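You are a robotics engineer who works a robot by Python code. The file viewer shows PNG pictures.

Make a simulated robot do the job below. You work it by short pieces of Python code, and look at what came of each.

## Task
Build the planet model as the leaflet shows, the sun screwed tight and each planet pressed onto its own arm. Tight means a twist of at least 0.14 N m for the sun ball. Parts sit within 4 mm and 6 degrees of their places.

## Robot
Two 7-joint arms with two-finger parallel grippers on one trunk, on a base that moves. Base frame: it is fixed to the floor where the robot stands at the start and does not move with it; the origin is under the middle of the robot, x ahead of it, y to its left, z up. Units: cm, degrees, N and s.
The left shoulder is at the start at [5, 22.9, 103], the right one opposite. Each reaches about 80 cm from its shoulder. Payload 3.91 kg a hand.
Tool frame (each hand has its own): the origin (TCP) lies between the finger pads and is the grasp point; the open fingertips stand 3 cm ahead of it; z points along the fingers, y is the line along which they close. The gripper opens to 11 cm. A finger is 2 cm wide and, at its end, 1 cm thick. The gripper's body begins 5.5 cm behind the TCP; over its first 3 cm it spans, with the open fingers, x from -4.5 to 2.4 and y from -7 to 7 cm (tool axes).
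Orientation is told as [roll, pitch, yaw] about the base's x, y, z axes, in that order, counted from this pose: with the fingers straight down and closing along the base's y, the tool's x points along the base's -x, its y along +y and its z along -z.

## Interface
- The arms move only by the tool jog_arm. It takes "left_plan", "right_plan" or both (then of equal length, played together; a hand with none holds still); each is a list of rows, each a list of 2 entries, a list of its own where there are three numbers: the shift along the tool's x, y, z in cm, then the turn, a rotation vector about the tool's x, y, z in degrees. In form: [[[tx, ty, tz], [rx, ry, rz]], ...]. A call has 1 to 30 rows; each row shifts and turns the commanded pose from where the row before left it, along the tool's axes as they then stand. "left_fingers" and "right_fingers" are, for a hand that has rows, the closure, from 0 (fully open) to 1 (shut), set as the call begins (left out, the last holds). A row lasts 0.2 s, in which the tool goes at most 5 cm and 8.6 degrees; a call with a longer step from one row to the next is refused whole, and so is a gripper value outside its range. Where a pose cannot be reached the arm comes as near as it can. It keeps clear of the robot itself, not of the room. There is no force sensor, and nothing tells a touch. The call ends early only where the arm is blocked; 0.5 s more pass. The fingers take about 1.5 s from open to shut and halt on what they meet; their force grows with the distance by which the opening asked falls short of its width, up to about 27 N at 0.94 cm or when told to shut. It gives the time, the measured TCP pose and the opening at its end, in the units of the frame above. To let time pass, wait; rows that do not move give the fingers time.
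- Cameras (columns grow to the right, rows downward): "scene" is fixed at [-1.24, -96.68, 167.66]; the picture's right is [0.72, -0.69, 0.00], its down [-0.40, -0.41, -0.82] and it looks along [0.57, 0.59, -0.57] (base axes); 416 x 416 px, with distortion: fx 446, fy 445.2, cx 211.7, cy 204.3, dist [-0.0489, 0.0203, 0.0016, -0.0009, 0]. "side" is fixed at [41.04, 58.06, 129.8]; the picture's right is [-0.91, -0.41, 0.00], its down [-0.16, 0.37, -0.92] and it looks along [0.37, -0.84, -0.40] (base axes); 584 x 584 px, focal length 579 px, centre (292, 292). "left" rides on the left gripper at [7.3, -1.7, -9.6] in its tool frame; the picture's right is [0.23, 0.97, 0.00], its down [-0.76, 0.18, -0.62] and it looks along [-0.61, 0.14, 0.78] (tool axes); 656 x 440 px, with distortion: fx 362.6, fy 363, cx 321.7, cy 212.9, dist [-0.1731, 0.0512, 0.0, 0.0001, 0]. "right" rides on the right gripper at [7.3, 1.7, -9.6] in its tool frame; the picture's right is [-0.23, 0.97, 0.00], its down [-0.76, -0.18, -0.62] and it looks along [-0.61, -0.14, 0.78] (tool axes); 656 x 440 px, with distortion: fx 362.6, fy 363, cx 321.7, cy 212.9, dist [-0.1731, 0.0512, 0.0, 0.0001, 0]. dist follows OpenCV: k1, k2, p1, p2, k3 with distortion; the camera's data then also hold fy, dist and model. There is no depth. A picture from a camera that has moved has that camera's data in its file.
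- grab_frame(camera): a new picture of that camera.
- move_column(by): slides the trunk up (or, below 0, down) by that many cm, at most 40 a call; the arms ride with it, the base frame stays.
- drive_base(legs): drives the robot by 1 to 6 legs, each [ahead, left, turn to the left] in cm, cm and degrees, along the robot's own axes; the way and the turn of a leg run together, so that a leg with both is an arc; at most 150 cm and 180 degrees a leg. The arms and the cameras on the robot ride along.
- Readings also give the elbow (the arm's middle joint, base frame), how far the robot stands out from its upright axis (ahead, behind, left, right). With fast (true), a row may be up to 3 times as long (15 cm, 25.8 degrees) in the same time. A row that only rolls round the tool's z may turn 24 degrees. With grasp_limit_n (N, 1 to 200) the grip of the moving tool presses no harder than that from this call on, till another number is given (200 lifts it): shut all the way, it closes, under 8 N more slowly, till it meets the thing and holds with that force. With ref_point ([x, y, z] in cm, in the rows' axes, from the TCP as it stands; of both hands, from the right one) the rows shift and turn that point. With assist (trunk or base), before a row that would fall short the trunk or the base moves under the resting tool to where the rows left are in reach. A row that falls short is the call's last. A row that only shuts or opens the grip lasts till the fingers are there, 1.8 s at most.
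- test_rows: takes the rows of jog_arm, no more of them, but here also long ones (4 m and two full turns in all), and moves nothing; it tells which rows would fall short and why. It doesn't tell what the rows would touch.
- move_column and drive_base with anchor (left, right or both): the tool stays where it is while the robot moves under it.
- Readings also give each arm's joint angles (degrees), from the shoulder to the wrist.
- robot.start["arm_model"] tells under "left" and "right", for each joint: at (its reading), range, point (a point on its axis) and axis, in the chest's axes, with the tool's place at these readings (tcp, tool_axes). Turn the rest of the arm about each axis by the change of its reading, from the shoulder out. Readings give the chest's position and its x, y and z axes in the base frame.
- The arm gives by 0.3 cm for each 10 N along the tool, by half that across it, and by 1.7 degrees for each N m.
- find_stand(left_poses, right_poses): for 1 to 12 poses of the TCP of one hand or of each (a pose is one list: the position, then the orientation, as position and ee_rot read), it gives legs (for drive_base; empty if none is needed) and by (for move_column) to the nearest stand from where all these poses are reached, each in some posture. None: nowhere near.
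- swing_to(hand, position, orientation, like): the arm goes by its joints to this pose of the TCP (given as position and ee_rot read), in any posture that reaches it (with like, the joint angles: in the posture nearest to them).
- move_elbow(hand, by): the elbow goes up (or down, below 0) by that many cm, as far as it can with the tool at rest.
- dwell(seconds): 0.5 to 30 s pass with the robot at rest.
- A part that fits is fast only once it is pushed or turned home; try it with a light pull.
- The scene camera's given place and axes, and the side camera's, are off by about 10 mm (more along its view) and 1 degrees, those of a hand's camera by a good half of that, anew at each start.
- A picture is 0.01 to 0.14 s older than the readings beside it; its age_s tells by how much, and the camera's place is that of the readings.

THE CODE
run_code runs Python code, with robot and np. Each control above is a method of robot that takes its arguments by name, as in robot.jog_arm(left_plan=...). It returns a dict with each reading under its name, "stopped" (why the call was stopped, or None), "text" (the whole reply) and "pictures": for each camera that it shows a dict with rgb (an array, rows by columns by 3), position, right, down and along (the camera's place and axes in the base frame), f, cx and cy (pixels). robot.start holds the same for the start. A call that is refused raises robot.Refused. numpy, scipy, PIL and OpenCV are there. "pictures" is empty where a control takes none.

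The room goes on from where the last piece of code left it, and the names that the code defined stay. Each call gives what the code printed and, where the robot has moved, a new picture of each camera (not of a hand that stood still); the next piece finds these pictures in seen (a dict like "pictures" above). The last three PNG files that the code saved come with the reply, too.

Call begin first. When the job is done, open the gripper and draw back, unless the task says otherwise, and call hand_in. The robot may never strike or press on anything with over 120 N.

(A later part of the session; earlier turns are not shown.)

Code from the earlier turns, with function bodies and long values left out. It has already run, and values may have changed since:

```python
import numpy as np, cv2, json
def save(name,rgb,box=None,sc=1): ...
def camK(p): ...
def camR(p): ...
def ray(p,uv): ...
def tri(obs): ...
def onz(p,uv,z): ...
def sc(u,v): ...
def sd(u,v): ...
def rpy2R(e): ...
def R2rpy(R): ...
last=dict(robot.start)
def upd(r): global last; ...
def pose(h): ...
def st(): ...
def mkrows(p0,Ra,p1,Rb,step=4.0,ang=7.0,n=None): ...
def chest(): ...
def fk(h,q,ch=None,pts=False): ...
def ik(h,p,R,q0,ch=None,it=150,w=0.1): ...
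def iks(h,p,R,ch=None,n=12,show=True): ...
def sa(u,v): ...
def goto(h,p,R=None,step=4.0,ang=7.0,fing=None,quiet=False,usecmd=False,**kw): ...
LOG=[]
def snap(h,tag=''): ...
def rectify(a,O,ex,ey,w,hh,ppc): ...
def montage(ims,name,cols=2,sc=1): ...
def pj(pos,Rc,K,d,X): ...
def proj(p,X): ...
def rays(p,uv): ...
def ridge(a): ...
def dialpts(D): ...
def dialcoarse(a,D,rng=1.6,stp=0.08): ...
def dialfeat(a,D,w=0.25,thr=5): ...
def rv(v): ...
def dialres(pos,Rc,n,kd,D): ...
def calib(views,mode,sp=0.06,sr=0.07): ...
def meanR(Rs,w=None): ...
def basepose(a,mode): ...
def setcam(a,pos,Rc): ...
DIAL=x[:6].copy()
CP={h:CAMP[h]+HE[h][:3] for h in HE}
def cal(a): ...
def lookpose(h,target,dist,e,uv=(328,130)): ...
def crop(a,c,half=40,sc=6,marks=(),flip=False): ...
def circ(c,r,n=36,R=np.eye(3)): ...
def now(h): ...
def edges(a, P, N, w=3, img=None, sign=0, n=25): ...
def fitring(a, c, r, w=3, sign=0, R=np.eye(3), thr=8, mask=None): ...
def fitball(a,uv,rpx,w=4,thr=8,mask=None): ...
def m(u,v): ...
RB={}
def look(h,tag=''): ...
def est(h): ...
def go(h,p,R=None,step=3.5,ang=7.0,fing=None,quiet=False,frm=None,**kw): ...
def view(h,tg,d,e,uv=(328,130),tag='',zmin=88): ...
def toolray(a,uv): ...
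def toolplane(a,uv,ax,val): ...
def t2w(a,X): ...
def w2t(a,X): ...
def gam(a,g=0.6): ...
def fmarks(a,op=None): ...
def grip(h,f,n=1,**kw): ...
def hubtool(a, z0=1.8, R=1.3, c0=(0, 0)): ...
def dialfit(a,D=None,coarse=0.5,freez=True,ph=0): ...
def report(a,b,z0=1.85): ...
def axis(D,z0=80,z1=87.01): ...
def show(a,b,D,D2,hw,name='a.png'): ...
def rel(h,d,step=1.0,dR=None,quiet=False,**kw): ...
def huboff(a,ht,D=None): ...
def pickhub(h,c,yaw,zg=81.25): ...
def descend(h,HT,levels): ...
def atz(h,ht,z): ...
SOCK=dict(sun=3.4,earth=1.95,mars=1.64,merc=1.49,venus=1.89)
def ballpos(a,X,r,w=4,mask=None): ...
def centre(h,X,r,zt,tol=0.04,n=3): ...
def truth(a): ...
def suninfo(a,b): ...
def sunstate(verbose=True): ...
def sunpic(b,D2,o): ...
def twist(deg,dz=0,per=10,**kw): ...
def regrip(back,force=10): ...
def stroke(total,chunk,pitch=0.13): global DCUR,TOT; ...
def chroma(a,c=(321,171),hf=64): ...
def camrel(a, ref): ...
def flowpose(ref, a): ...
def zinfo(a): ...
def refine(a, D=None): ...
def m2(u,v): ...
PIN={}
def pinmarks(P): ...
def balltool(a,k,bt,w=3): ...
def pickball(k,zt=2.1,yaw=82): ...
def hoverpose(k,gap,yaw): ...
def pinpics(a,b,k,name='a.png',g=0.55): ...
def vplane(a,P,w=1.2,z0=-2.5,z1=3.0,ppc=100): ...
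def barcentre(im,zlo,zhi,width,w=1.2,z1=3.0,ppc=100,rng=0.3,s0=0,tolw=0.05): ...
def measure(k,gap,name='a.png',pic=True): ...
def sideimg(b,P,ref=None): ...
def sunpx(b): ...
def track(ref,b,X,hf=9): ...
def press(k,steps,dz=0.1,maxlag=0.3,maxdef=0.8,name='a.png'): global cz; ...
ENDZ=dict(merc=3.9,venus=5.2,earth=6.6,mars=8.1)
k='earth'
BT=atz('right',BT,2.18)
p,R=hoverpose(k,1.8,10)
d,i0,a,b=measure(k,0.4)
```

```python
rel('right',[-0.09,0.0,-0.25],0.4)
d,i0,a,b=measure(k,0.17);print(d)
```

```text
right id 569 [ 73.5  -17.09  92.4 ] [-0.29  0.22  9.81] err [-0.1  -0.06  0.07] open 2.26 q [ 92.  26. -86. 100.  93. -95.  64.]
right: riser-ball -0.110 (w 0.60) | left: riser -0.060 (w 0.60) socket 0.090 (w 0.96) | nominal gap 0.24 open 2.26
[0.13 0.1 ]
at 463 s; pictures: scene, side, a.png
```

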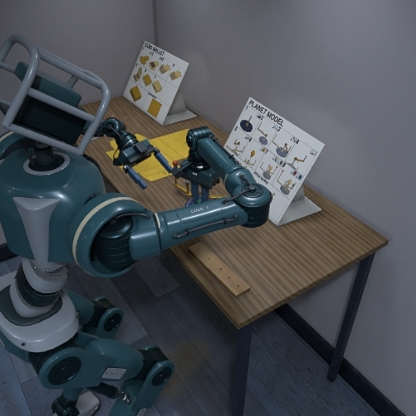

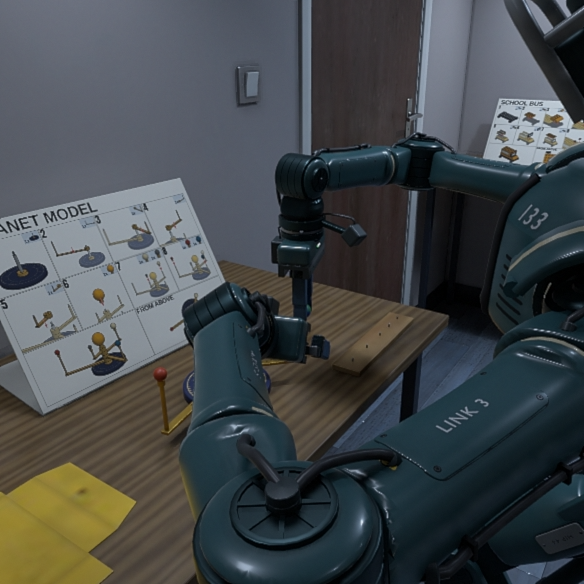

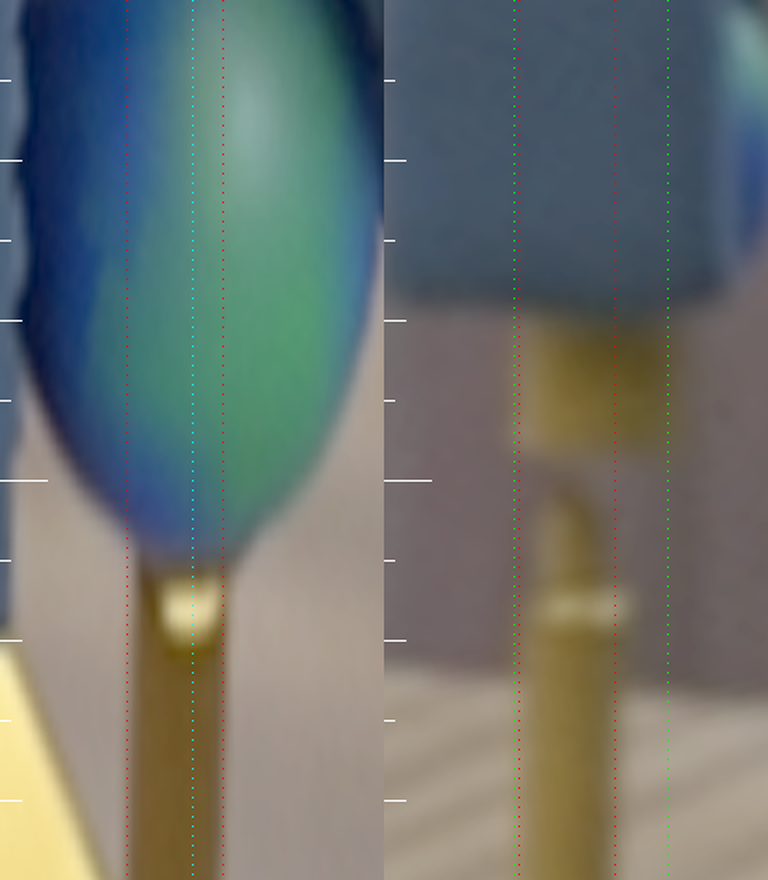

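```python
rel('right',[0.06,0.035,-0.03],0.4)
d,i0,a,b=measure(k,0.15);print(d)
```

```text
right id 572 [ 73.57 -17.    92.33] [-0.3   0.28  9.76] err [ 0.01  0.06 -0.04] open 2.26 q [ 92.  26. -86. 100.  93. -95.  64.]
right: riser-ball -0.035 (w 0.61) | left: riser -0.025 (w 0.69) socket 0.055 (w 1.09) | nominal gap 0.17 open 2.26
[0.08 0.03]
at 464 s; pictures: scene, side, a.png
```

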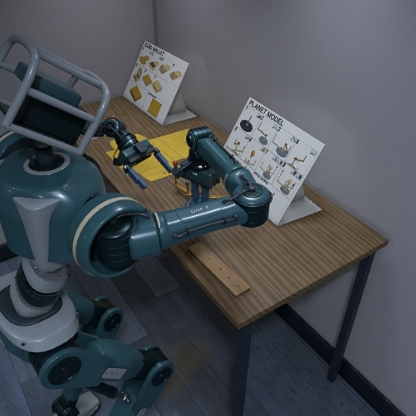

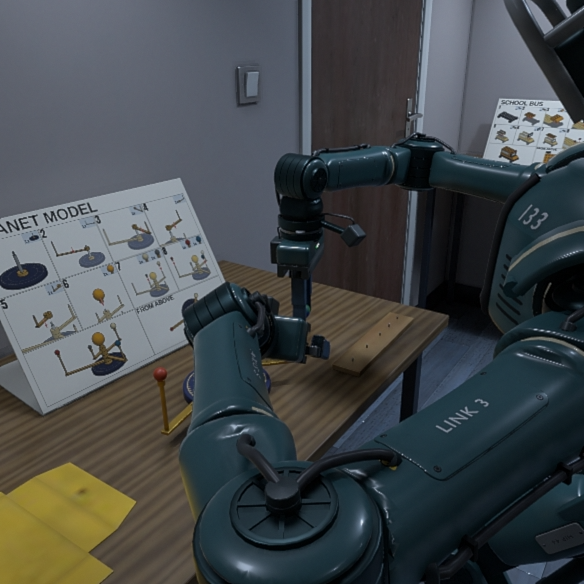

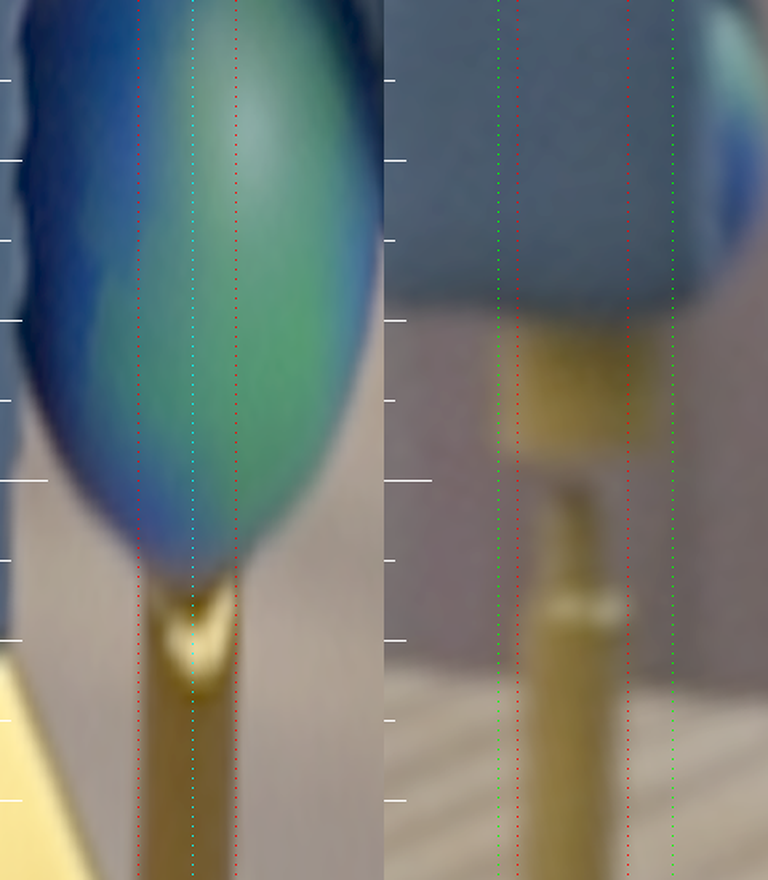

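```python
BREF=look('left');z0=a['TP'][2];cz=0;ENDZ['earth']=6.7
a,b=press(k,5,dz=0.2,maxlag=0.18,maxdef=0.3)
```

```text
cmd 0.20 moved 0.19 lag 0.01 end [0.01 0.  ] rel 0.19 [ 0.05 -0.    2.29] sun px [0.05 0.03] cam dz 0.00
cmd 0.40 moved 0.34 lag 0.06 end [-0.   -0.01] rel 0.34 [ 0.05 -0.    2.3 ] sun px [ 0.07 -0.03] cam dz 0.00
cmd 0.60 moved 0.65 lag -0.05 end [0.03 0.  ] rel 0.66 [ 0.05 -0.    2.3 ] sun px [0.1  0.04] cam dz 0.00
cmd 0.80 moved 0.75 lag 0.05 end [-0.02 -0.01] rel 0.75 [ 0.05 -0.    2.31] sun px [ 0.01 -0.01] cam dz 0.00
cmd 1.00 moved 1.02 lag -0.02 end [ 0.05 -0.05] rel 0.97 [ 0.05 -0.    2.31] sun px [ 0.08 -0.04] cam dz -0.00
at 467 s; pictures: scene, right, side, a.png
```

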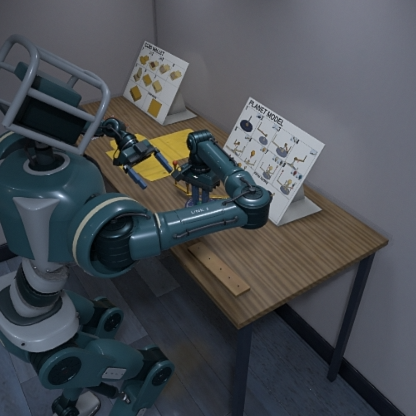

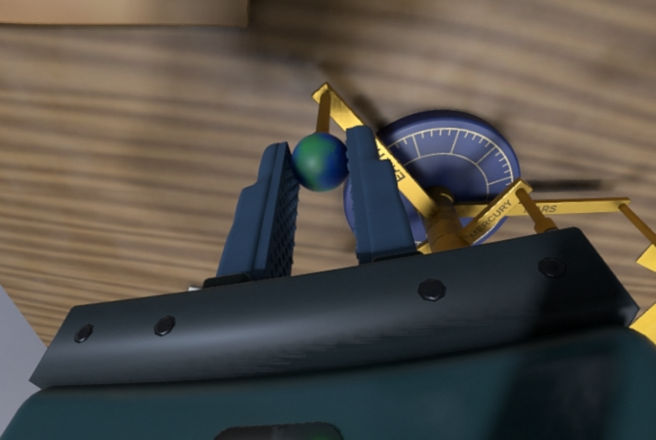

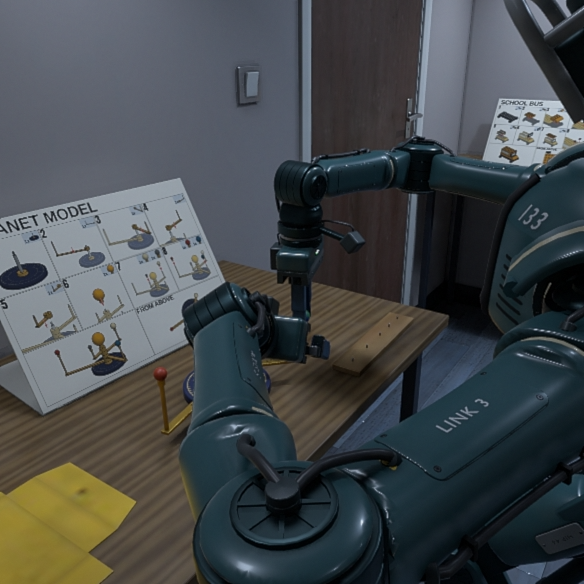

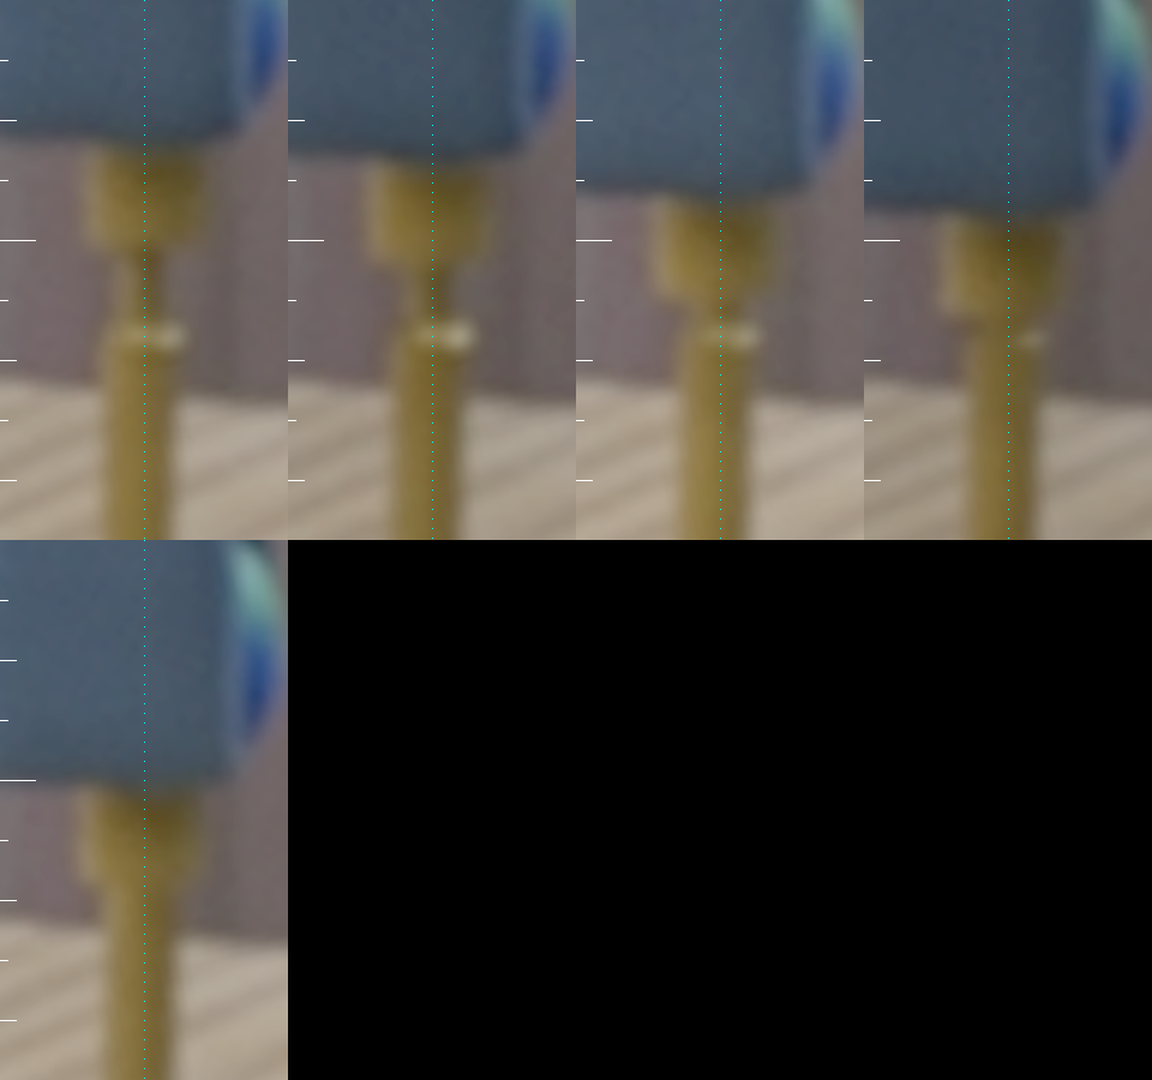

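```python
s0=sunpx(BREF)
for i in range(9):
    a,b=press(k,1,dz=0.12,maxlag=0.3,maxdef=0.9)
    if np.linalg.norm(sunpx(b)-s0)>1.2 or cz-(z0-a['TP'][2])>0.3 or track(BREF,b,PIN[k]-[0,0,ENDZ[k]])[1]<-0.8: break
i1=sideimg(b,PIN[k],BREF)
n=int(np.ceil((cz-0.97)/0.3));a,b=press(k,n,dz=-(cz-0.97)/n)
for i in range(4):
    a,b=press(k,1,dz=-0.11)
    if cz-(z0-a['TP'][2])<-0.15: break
montage([i1,sideimg(b,PIN[k],BREF)],'a.png',2,1.6)
```

```text
cmd 1.12 moved 1.04 lag 0.08 end [ 0.09 -0.16] rel 0.88 [ 0.05 -0.    2.3 ] sun px [ 0.35 -0.04] cam dz 0.02
cmd 1.24 moved 1.19 lag 0.05 end [ 0.17 -0.23] rel 0.96 [ 0.05 -0.    2.3 ] sun px [0.55 0.06] cam dz 0.02
cmd 1.36 moved 1.22 lag 0.14 end [ 0.14 -0.25] rel 0.98 [ 0.05 -0.    2.31] sun px [ 0.65 -0.17] cam dz 0.02
cmd 1.48 moved 1.24 lag 0.24 end [ 0.19 -0.33] rel 0.91 [ 0.05 -0.    2.31] sun px [ 0.8 -0.4] cam dz 0.04
cmd 1.60 moved 1.29 lag 0.31 end [ 0.2  -0.35] rel 0.94 [ 0.05 -0.    2.29] sun px [ 0.79 -0.34] cam dz 0.03
cmd 1.39 moved 1.22 lag 0.17 end [ 0.15 -0.32] rel 0.90 [ 0.05 -0.    2.3 ] sun px [ 0.56 -0.21] cam dz 0.02
cmd 1.18 moved 1.05 lag 0.13 end [ 0.1  -0.19] rel 0.86 [ 0.05 -0.    2.31] sun px [ 0.52 -0.1 ] cam dz 0.02
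cmd 0.97 moved 1.02 lag -0.05 end [ 0.03 -0.01] rel 1.02 [ 0.04 -0.01  2.32] sun px [ 0.1  -0.02] cam dz -0.00
cmd 0.86 moved 0.89 lag -0.03 end [-0.02  0.09] rel 0.98 [ 0.05 -0.01  2.31] sun px [-0.03 -0.05] cam dz -0.06
cmd 0.75 moved 0.70 lag 0.05 end [-0.03  0.32] rel 1.01 [ 0.05 -0.    2.31] sun px [0.2  0.02] cam dz -0.05
cmd 0.64 moved 0.66 lag -0.02 end [-0.14  0.32] rel 0.98 [ 0.05 -0.    2.3 ] sun px [-0.44  0.21] cam dz -0.06
cmd 0.53 moved 0.55 lag -0.02 end [-0.17  0.39] rel 0.94 [ 0.05 -0.    2.3 ] sun px [-0.62  0.21] cam dz -0.08
at 475 s; pictures: scene, right, side, a.png
```

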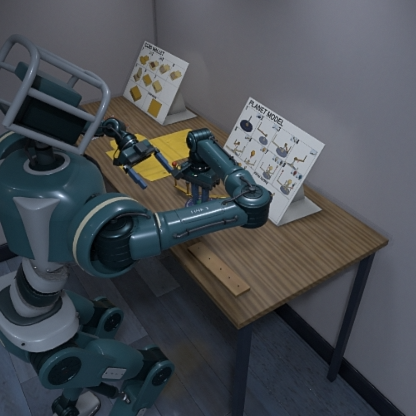

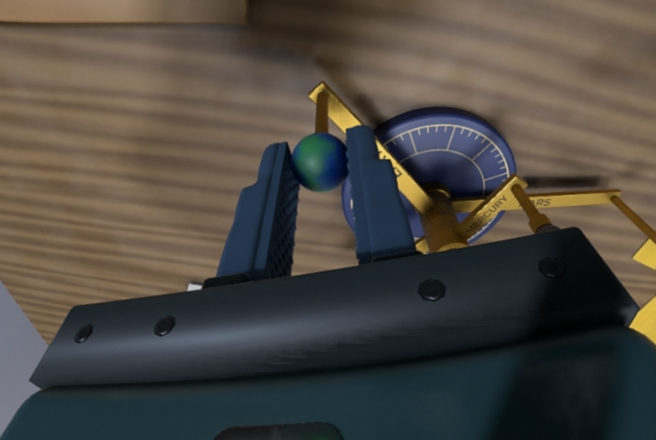

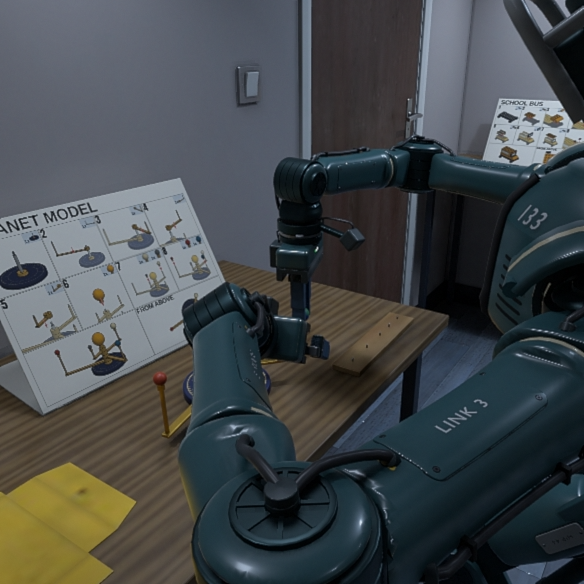

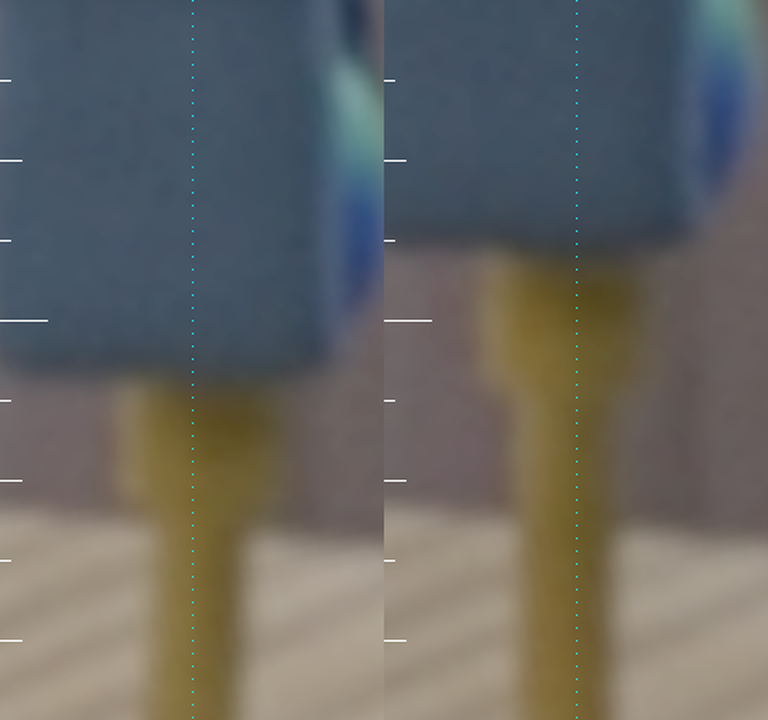

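```python
a,b=press(k,1,dz=0.25,maxlag=1)
grip('right',0.6);a=rel('right',[0,0,8],1.5);b=look('left')
save('b.png',crop(gam(b,0.7),DIAL[:3]+[-5,-4,6],(140,90),4,flip=True))
go('left',[72,12,101],[0,-56,-81]);go('left',[72,24,103],[0,-45,-70])
grip('right',0.0)
VS=[]
for tg,d,e,uv in [([81,-6,86],35,[0,-12,0],(320,130)),([81,-7,86],35,[0,-15,80],(330,120)),([80,-6,86],35,[0,-5,-45],(330,110)),([81,-8,86],35,[0,-20,45],(330,120))]:
    a=view('right',tg,d,e,uv,zmin=98)
    if a: VS.append(refine(a))
montage([v['rgb'][:290] for v in VS],'a.png',2,1.2)
```

```text
cmd 0.78 moved 0.74 lag 0.04 end [-0.07  0.28] rel 1.02 [ 0.05 -0.01  2.31] sun px [-0.07  0.13] cam dz -0.07
right grip 0.6 open 4.34 id 612 [ 73.5  -17.13  91.55]
right id 613 [ 73.67 -16.94  99.73] [-0.1  -0.11  9.76] err [0.17 0.19 0.18] open 4.34 q [  99.   25.  -81.   97.   99. -102.   63.]
left id 615 [ 72.08  12.   101.27] [ -0.48 -55.75 -80.75] err [0.08 0.   0.27] open 10.99 q [ 86.  77. -78. 111. -44.  62. 125.]
left id 616 [ 71.75  23.69 102.98] [  0.22 -45.15 -69.76] err [-0.25 -0.31 -0.02] open 10.99 q [ 90.  86. -74. 104. -52.  76. 129.]
right grip 0.0 open 11.01 id 617 [ 73.67 -16.96  99.68]
right id 618 [ 69.19  -4.18 105.26] [ -0.03 -11.81   0.08] err [-0.06 -0.2   0.17] open 11.01 q [ 109.    4.  -80.   92.   97. -100.   89.]
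right id 619 [ 77.91 -18.93 104.62] [  0.33 -14.92  80.13] err [-0.06 -0.   -0.35] open 11.01 q [ 96.  30. -70.  89. 100. -99. -17.]
right id 620 [ 74.94   0.27 107.4 ] [  0.17  -5.17 -45.  ] err [0.09 0.08 0.15] open 11.01 q [ 112.  -11.  -84.   58.  103. -104.  115.]
right id 621 [ 70.44 -17.21 103.88] [  0.3  -20.26  45.16] err [-0.1  -0.04  0.05] open 11.01 q [100.  36. -75. 116.  96. -89.  36.]
at 493 s; pictures: scene, right, left, side, b.png, a.png
```

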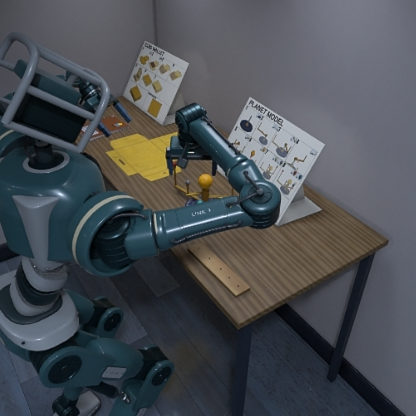

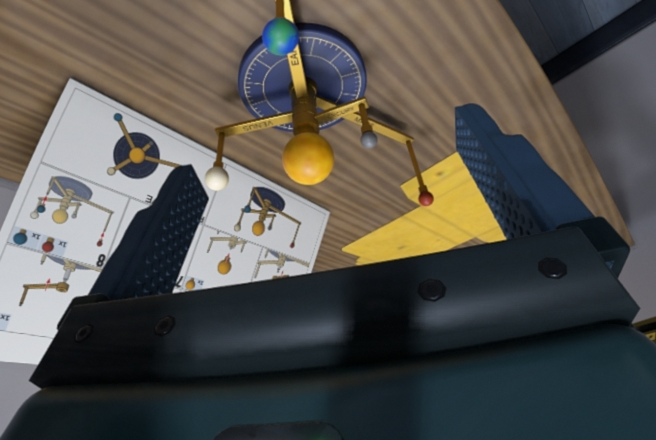

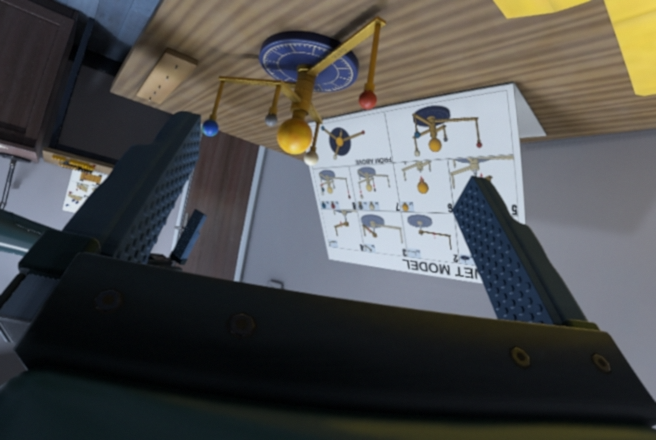

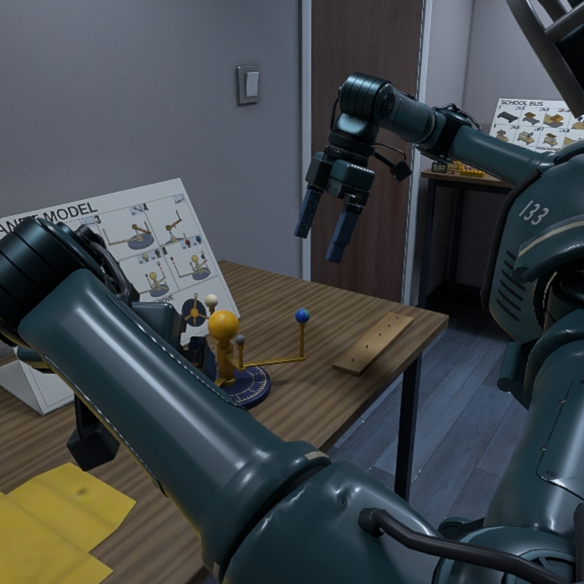

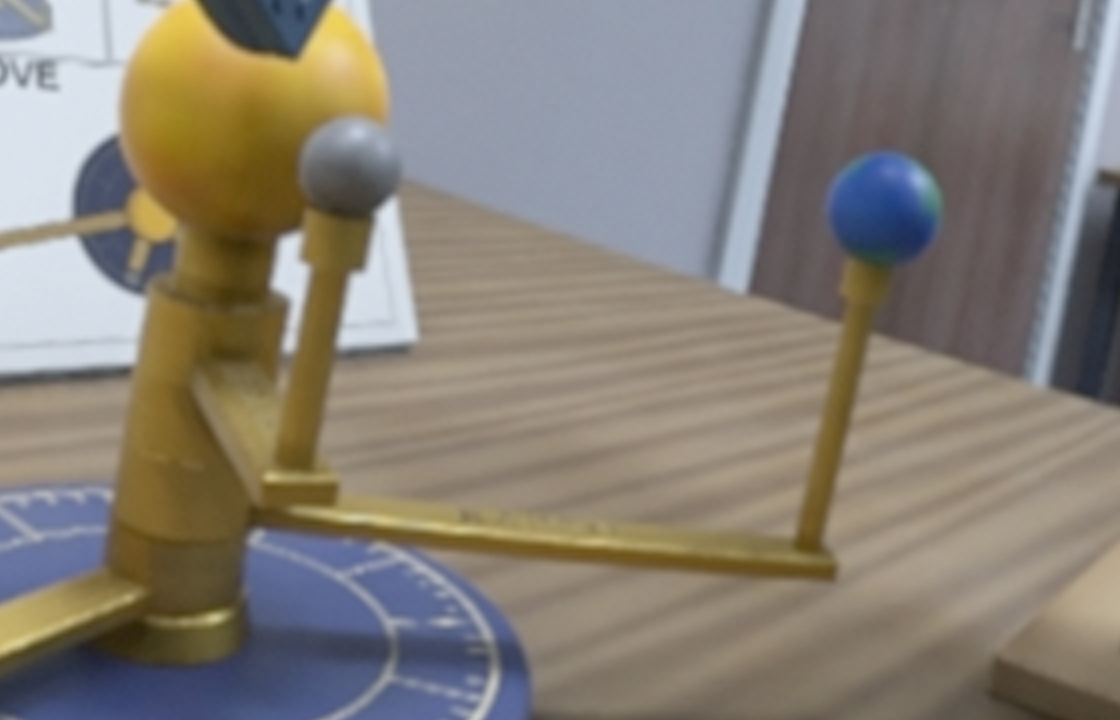

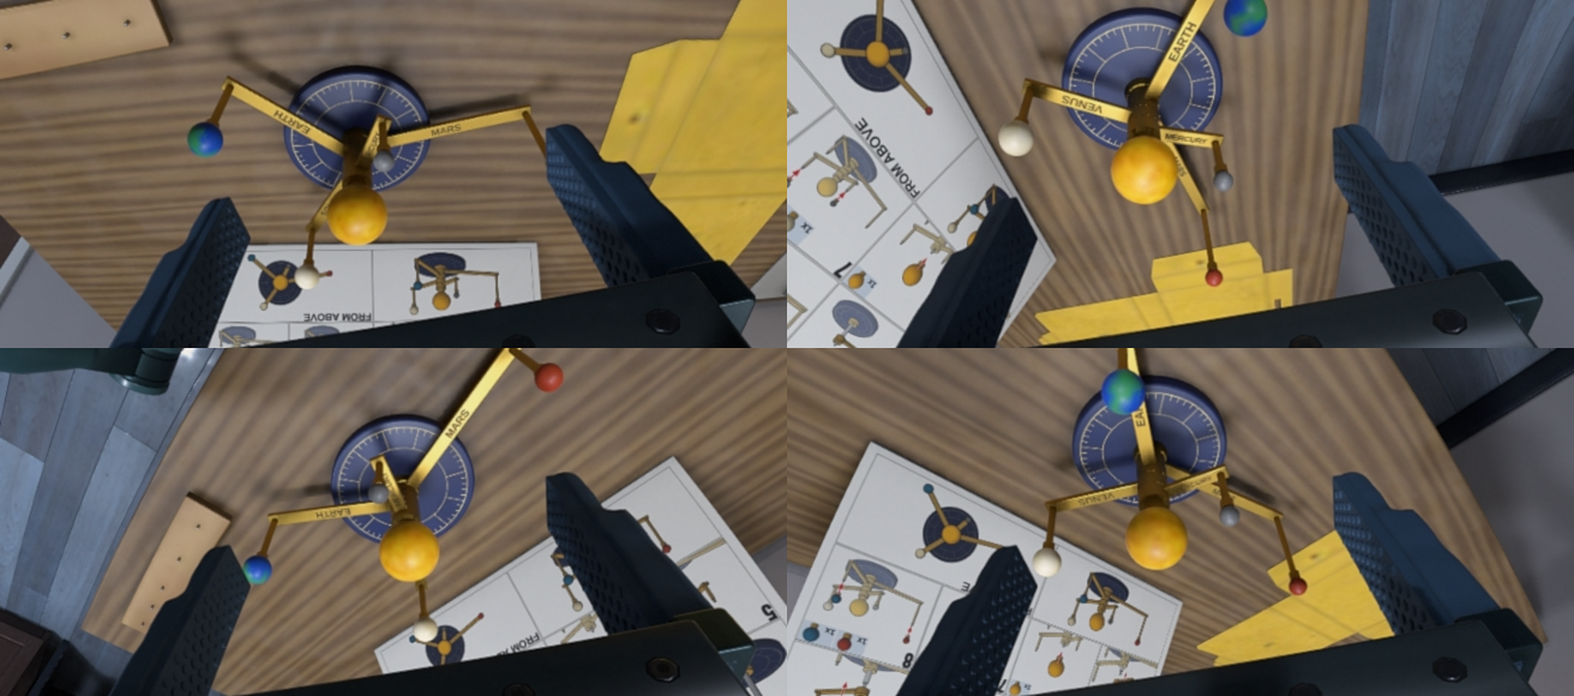

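```python
VL=refine(look('left'))
fo={'sun':[(0,m2(358,216)),(1,m2(1143,171)),(2,m2(409,552)),(3,m2(1156,539))],
'venus':[(0,m2(307,277)),(1,m2(1015,139)),(2,m2(425,631)),(3,m2(1047,562))],
'merc':[(0,m2(383,161)),(1,m2(1223,182)),(2,m2(379,494)),(3,m2(1229,515))],
'earth':[(0,m2(205,139)),(2,m2(257,570)),(3,m2(1122,391))],
'mars':[(1,m2(1214,278)),(2,m2(549,377)),(3,m2(1298,587))]}
FIN={}
for kk,o in fo.items():
    ob=[(VS[i],uv) for i,uv in o];X,e=tri(ob)
    ob=[(v,fitball(v,proj(v,X),RB[kk]/np.linalg.norm(X-v['position'])*362,3)[0]) for v,_ in ob+[(VL,0)]]
    X,e=tri(ob);FIN[kk]=X;d=X-DIAL[:3];print(kk,X,e,'r %.2f ang %.1f height %.2f  socket end %.2f'%(np.hypot(*d[:2]),np.degrees(np.arctan2(d[1],d[0])),d[2],X[2]-SOCK[kk]))
print([ (v.get('dshift'),round(v.get('dph',0),2)) for v in VS])
ims=[]
for kk,zb,L in(('mars',0.8,15.5),('earth',2.2,12.2),('venus',3.6,8.8),('merc',5.0,5.7)):
    d=FIN[kk]-DIAL[:3];u=np.r_[d[:2],0]/np.hypot(*d[:2]);n=np.array([-u[1],u[0],0])
    best=max(VS+[VL,refine(LOG[614])],key=lambda v:abs((v['position']-FIN[kk])@n)/np.linalg.norm(v['position']-FIN[kk]))
    sgn=np.sign((best['position']-FIN[kk])@n)
    im=rectify(best,DIAL[:3]+n*sgn*0.55+u*(-2)+[0,0,-1],u,np.array([0,0,1.]),20,13,36)
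    im=(255*(im/255.)**0.7).astype(np.uint8)
    for z in(zb,zb+0.4): im[int((12-z)*36),::6]=(255,0,0)
    ims.append(im)
montage(ims,'a.png',2)
```

```text
sun [83.22 -9.16 89.41] [0.02, 0.02, 0.01, 0.01, 0.05] r 0.02 ang -62.5 height 9.92  socket end 86.01
venus [ 89.36 -15.72  89.67] [0.01, 0.02, 0.02, 0.03, 0.05] r 9.00 ang -46.9 height 10.18  socket end 87.78
merc [78.43 -5.86 89.56] [0.02, 0.04, 0.01, 0.03, 0.06] r 5.81 ang 145.5 height 10.07  socket end 88.07
earth [ 73.44 -17.04  89.43] [0.04, 0.03, 0.03, 0.06] r 12.57 ang -141.1 height 9.94  socket end 87.48
mars [83.37  6.77 89.09] [0.03, 0.06, 0.02, 0.1] r 15.91 ang 89.5 height 9.60  socket end 87.45
[(array([0.11, 0.02, 0.04]), np.float64(-0.11)), (array([0.  , 0.03, 0.02]), np.float64(-0.09)), (array([0.07, 0.01, 0.01]), np.float64(-0.08)), (array([-0.02, -0.01,  0.04]), np.float64(-0.03))]
at 493 s; pictures: a.png
```

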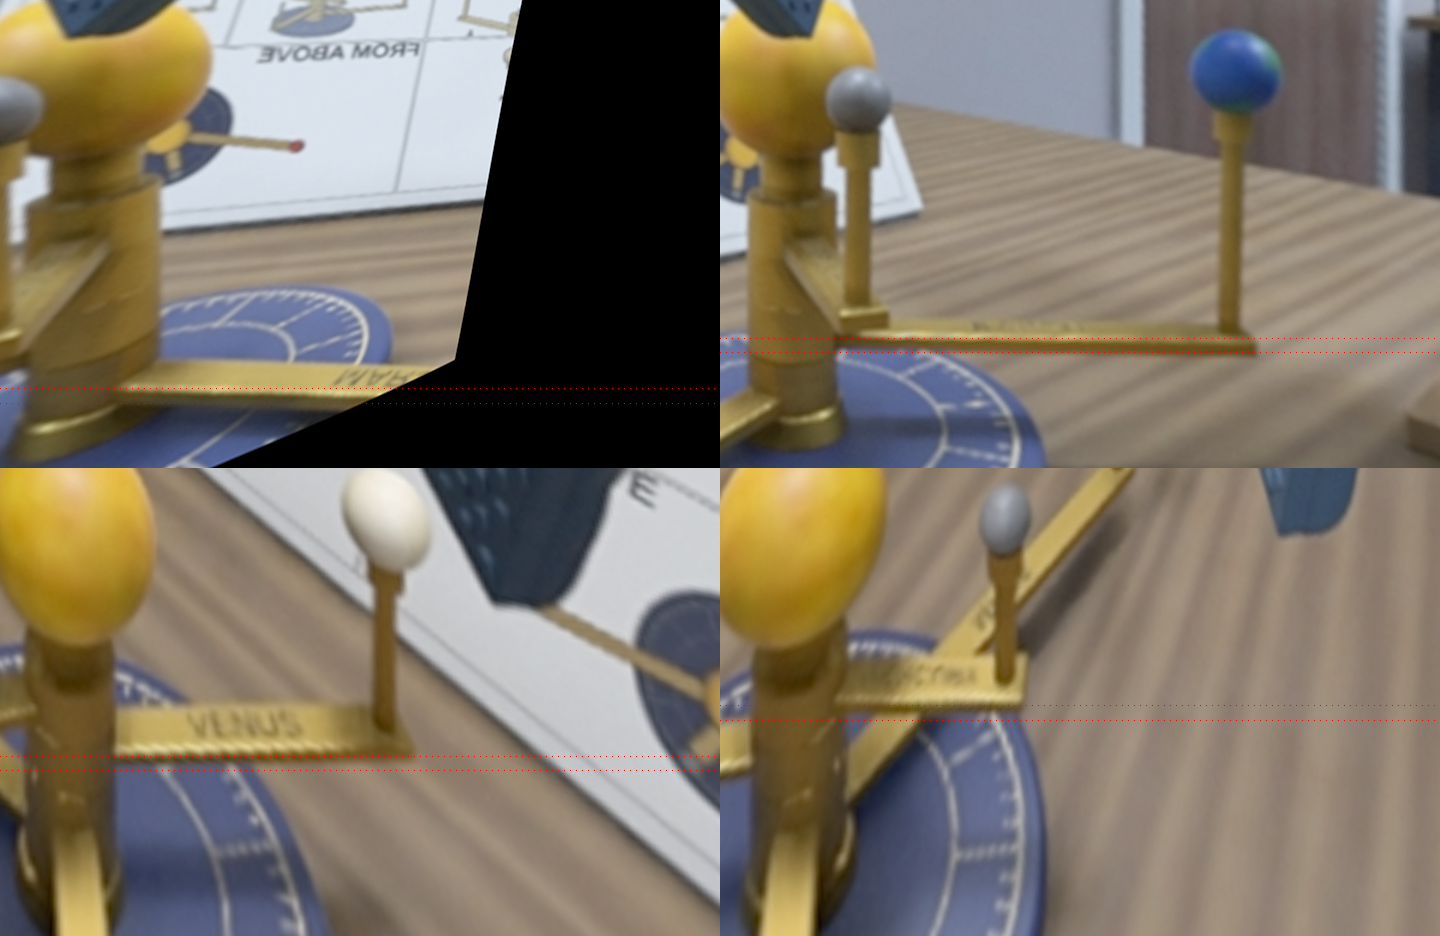

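```python
from PIL import Image
for cam in ['side','scene']:
    r = robot.grab_frame(camera=cam)
    im = Image.fromarray(r['pictures'][cam]['rgb'])
    im = im.resize((im.width*2, im.height*2), Image.LANCZOS)
    im.save(f'final_{cam}.png')
print(r['text'][:1500])
```

```text
taken
at 493 s; pictures: final_side.png, final_scene.png
```

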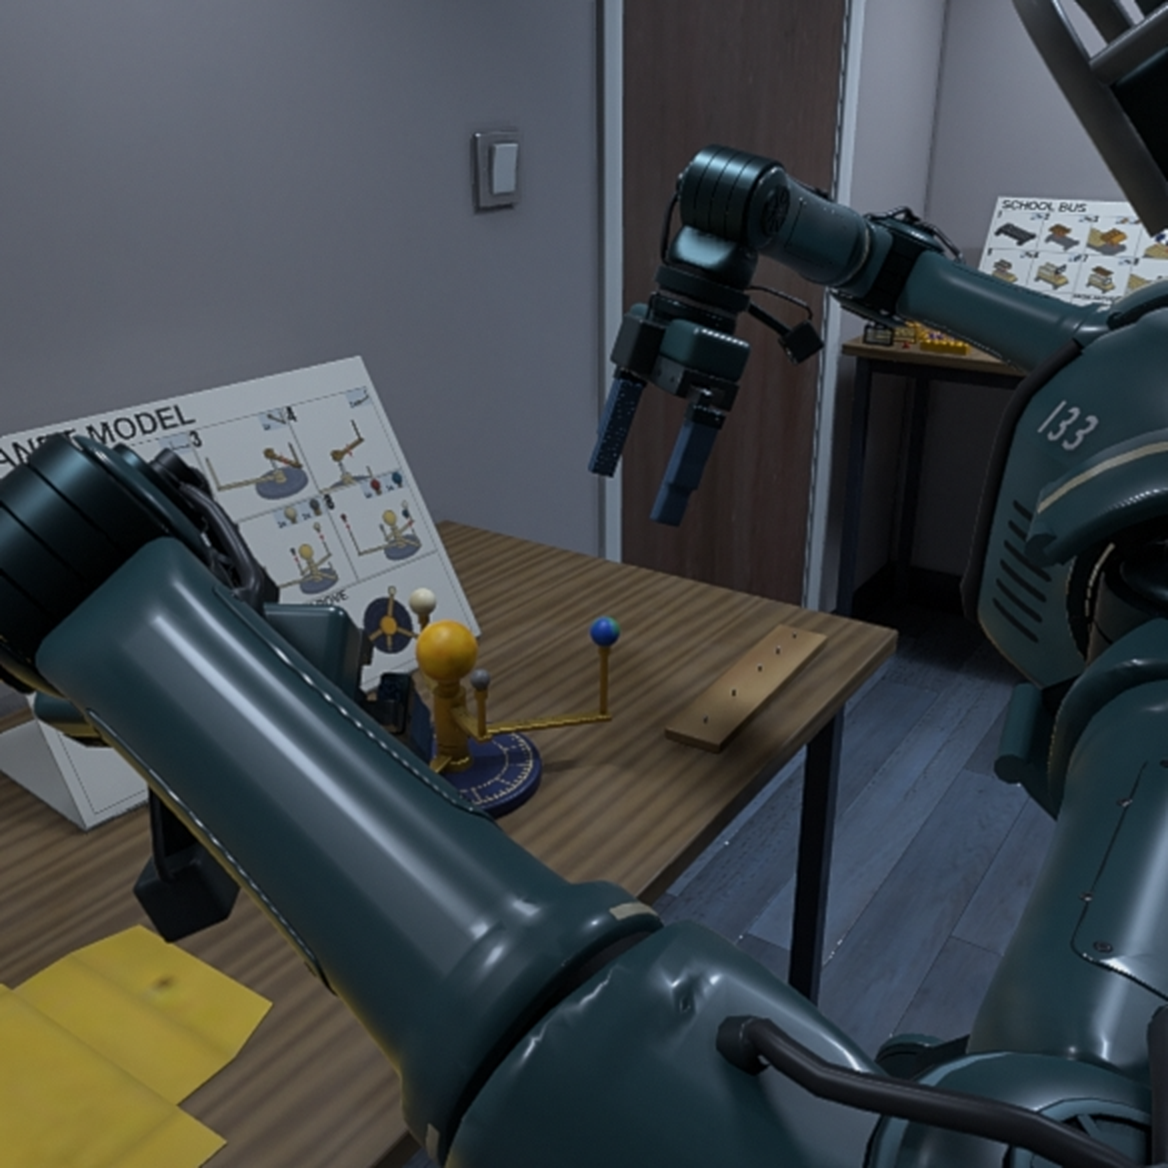

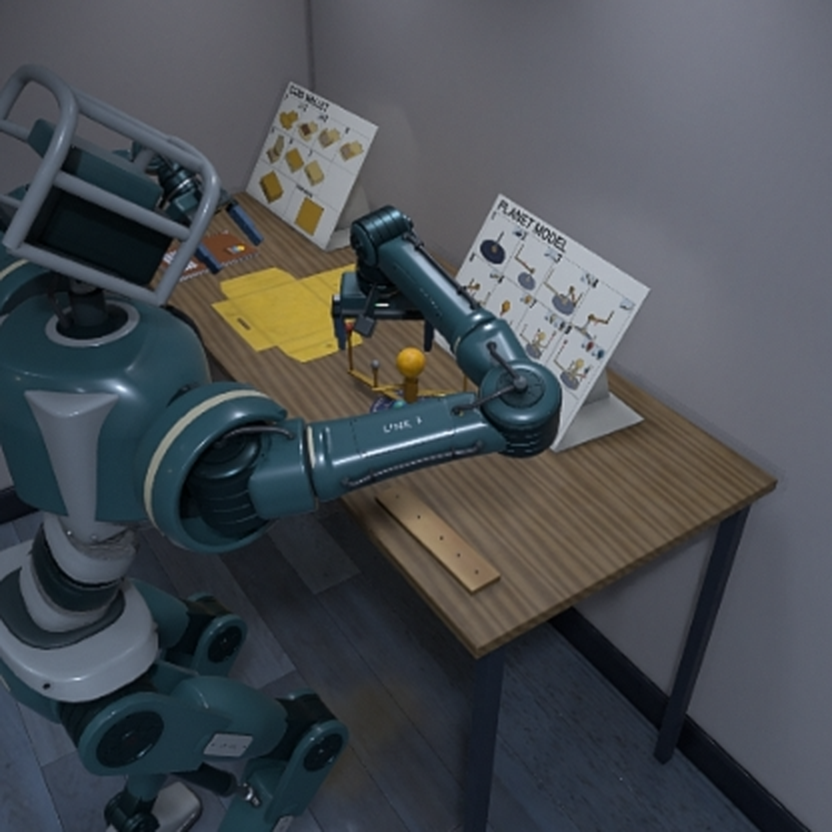

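```python
r = robot.drive_base(legs=[[-25,0,0]])
print(r['stopped']); print(r['text'][:1500])
r = robot.dwell(seconds=2)
for cam in ['side','scene']:
    r = robot.grab_frame(camera=cam)
    im = Image.fromarray(r['pictures'][cam]['rgb'])
    im = im.resize((im.width*2, im.height*2), Image.LANCZOS)
    im.save(f'final_{cam}.png')
```

```text
None
time_s: 495.0
left_position: [46.4, 23.87, 103.1]
left_ee_rot: [0.5, -45.2, -70.0]
left_opening: 10.99
left_joint angles: [89.5, 86.6, -74.0, 104.1, -51.5, 75.6, 128.9]
left_elbow: [13.73, 43.6, 108.58]
right_position: [45.04, -16.85, 103.95]
right_ee_rot: [-0.4, -20.2, 45.1]
right_opening: 11.01
right_joint angles: [100.6, 36.1, -74.9, 115.7, 95.3, -89.1, 36.1]
right_elbow: [35.07, -49.81, 113.46]
trunk travel left (down, up): [-29.9, 20.4]
robot x, y, heading: [4.68, -10.11, -0.6]
stands out: [48.7, 29.5, 59.3, 46.1]
chest position: [4.4, -10.01, 107.83]
chest axes: [[1.0, -0.0069, 0.0018], [0.0069, 1.0, 0.0], [-0.0018, 0.0, 1.0]]
at 497 s; pictures: scene, right, left, side, final_side.png, final_scene.png
```

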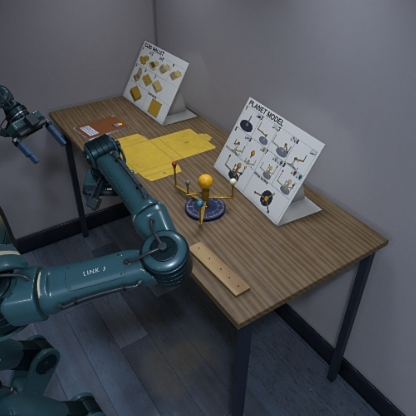

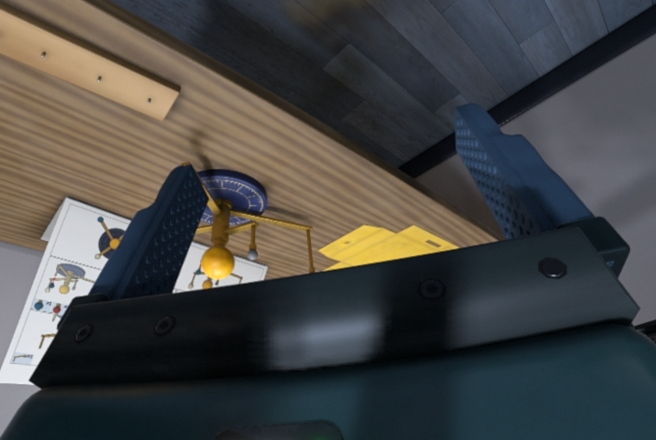

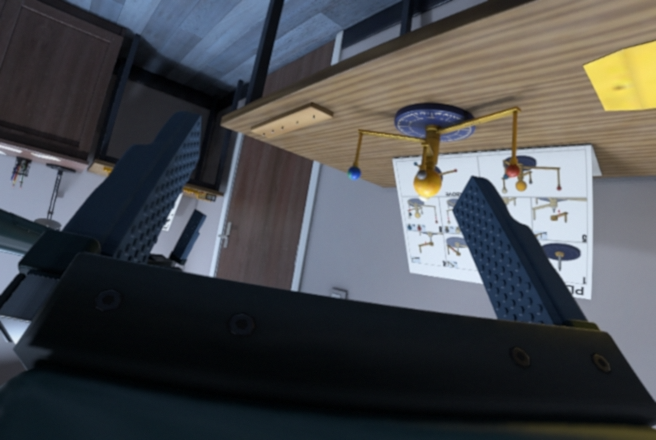

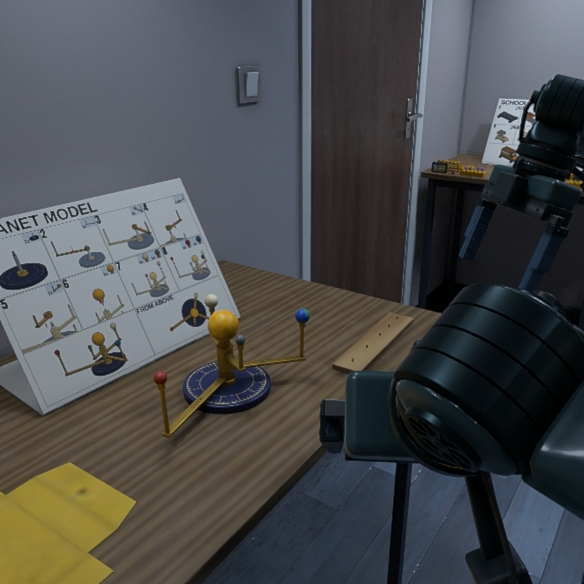

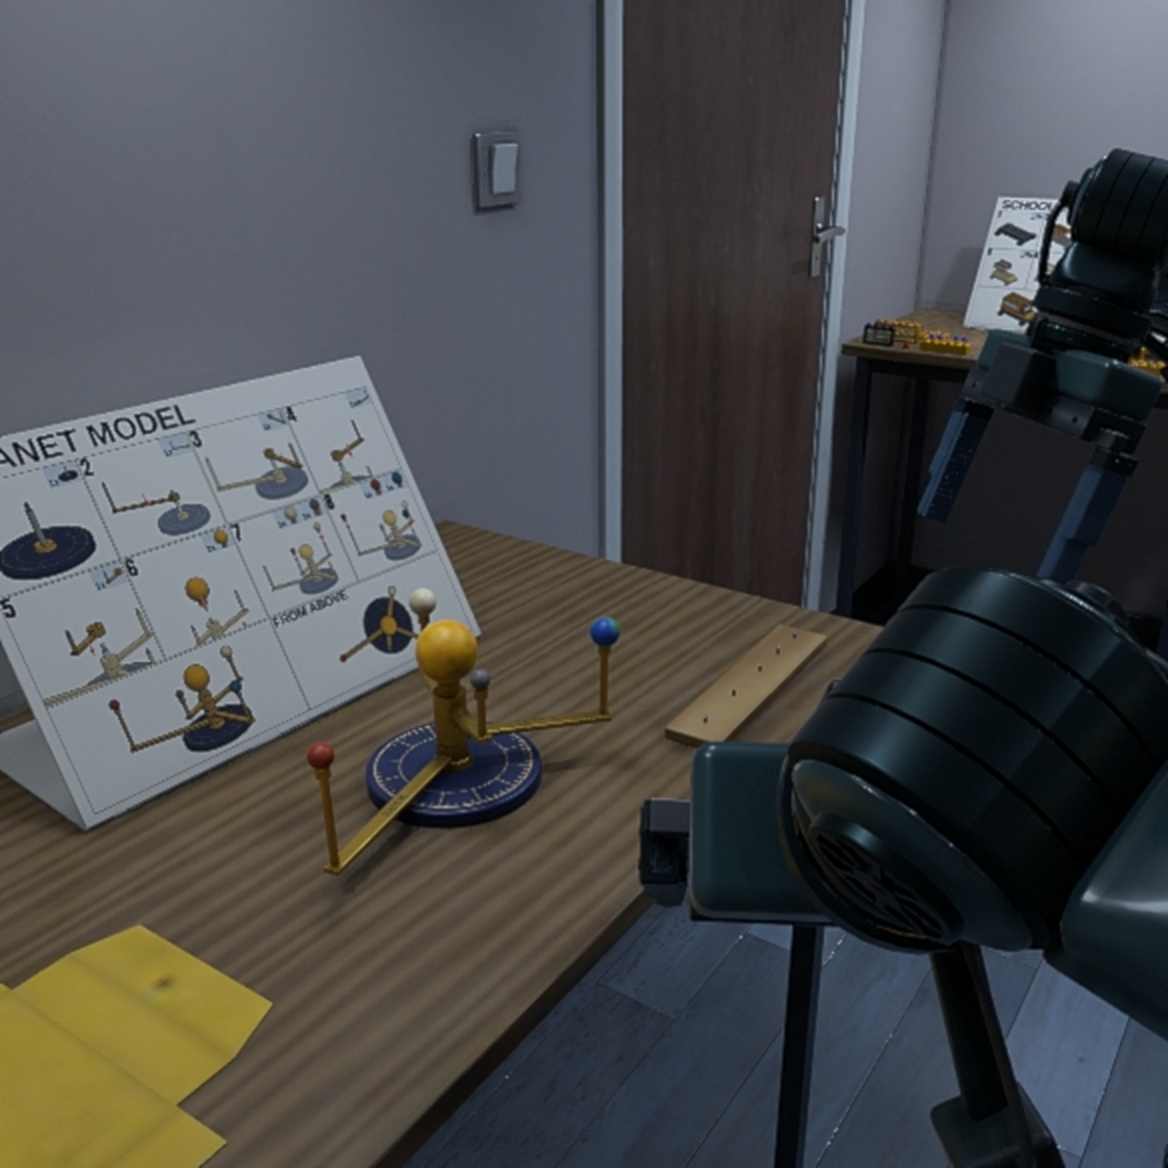

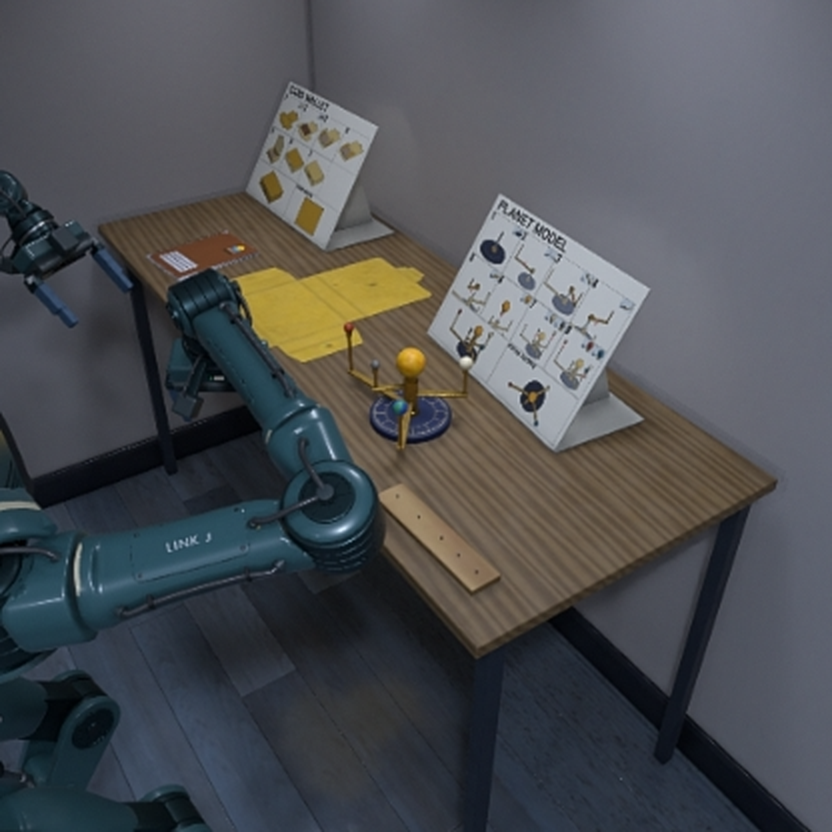

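Request:
hand_in()

```text
Handed in.
```

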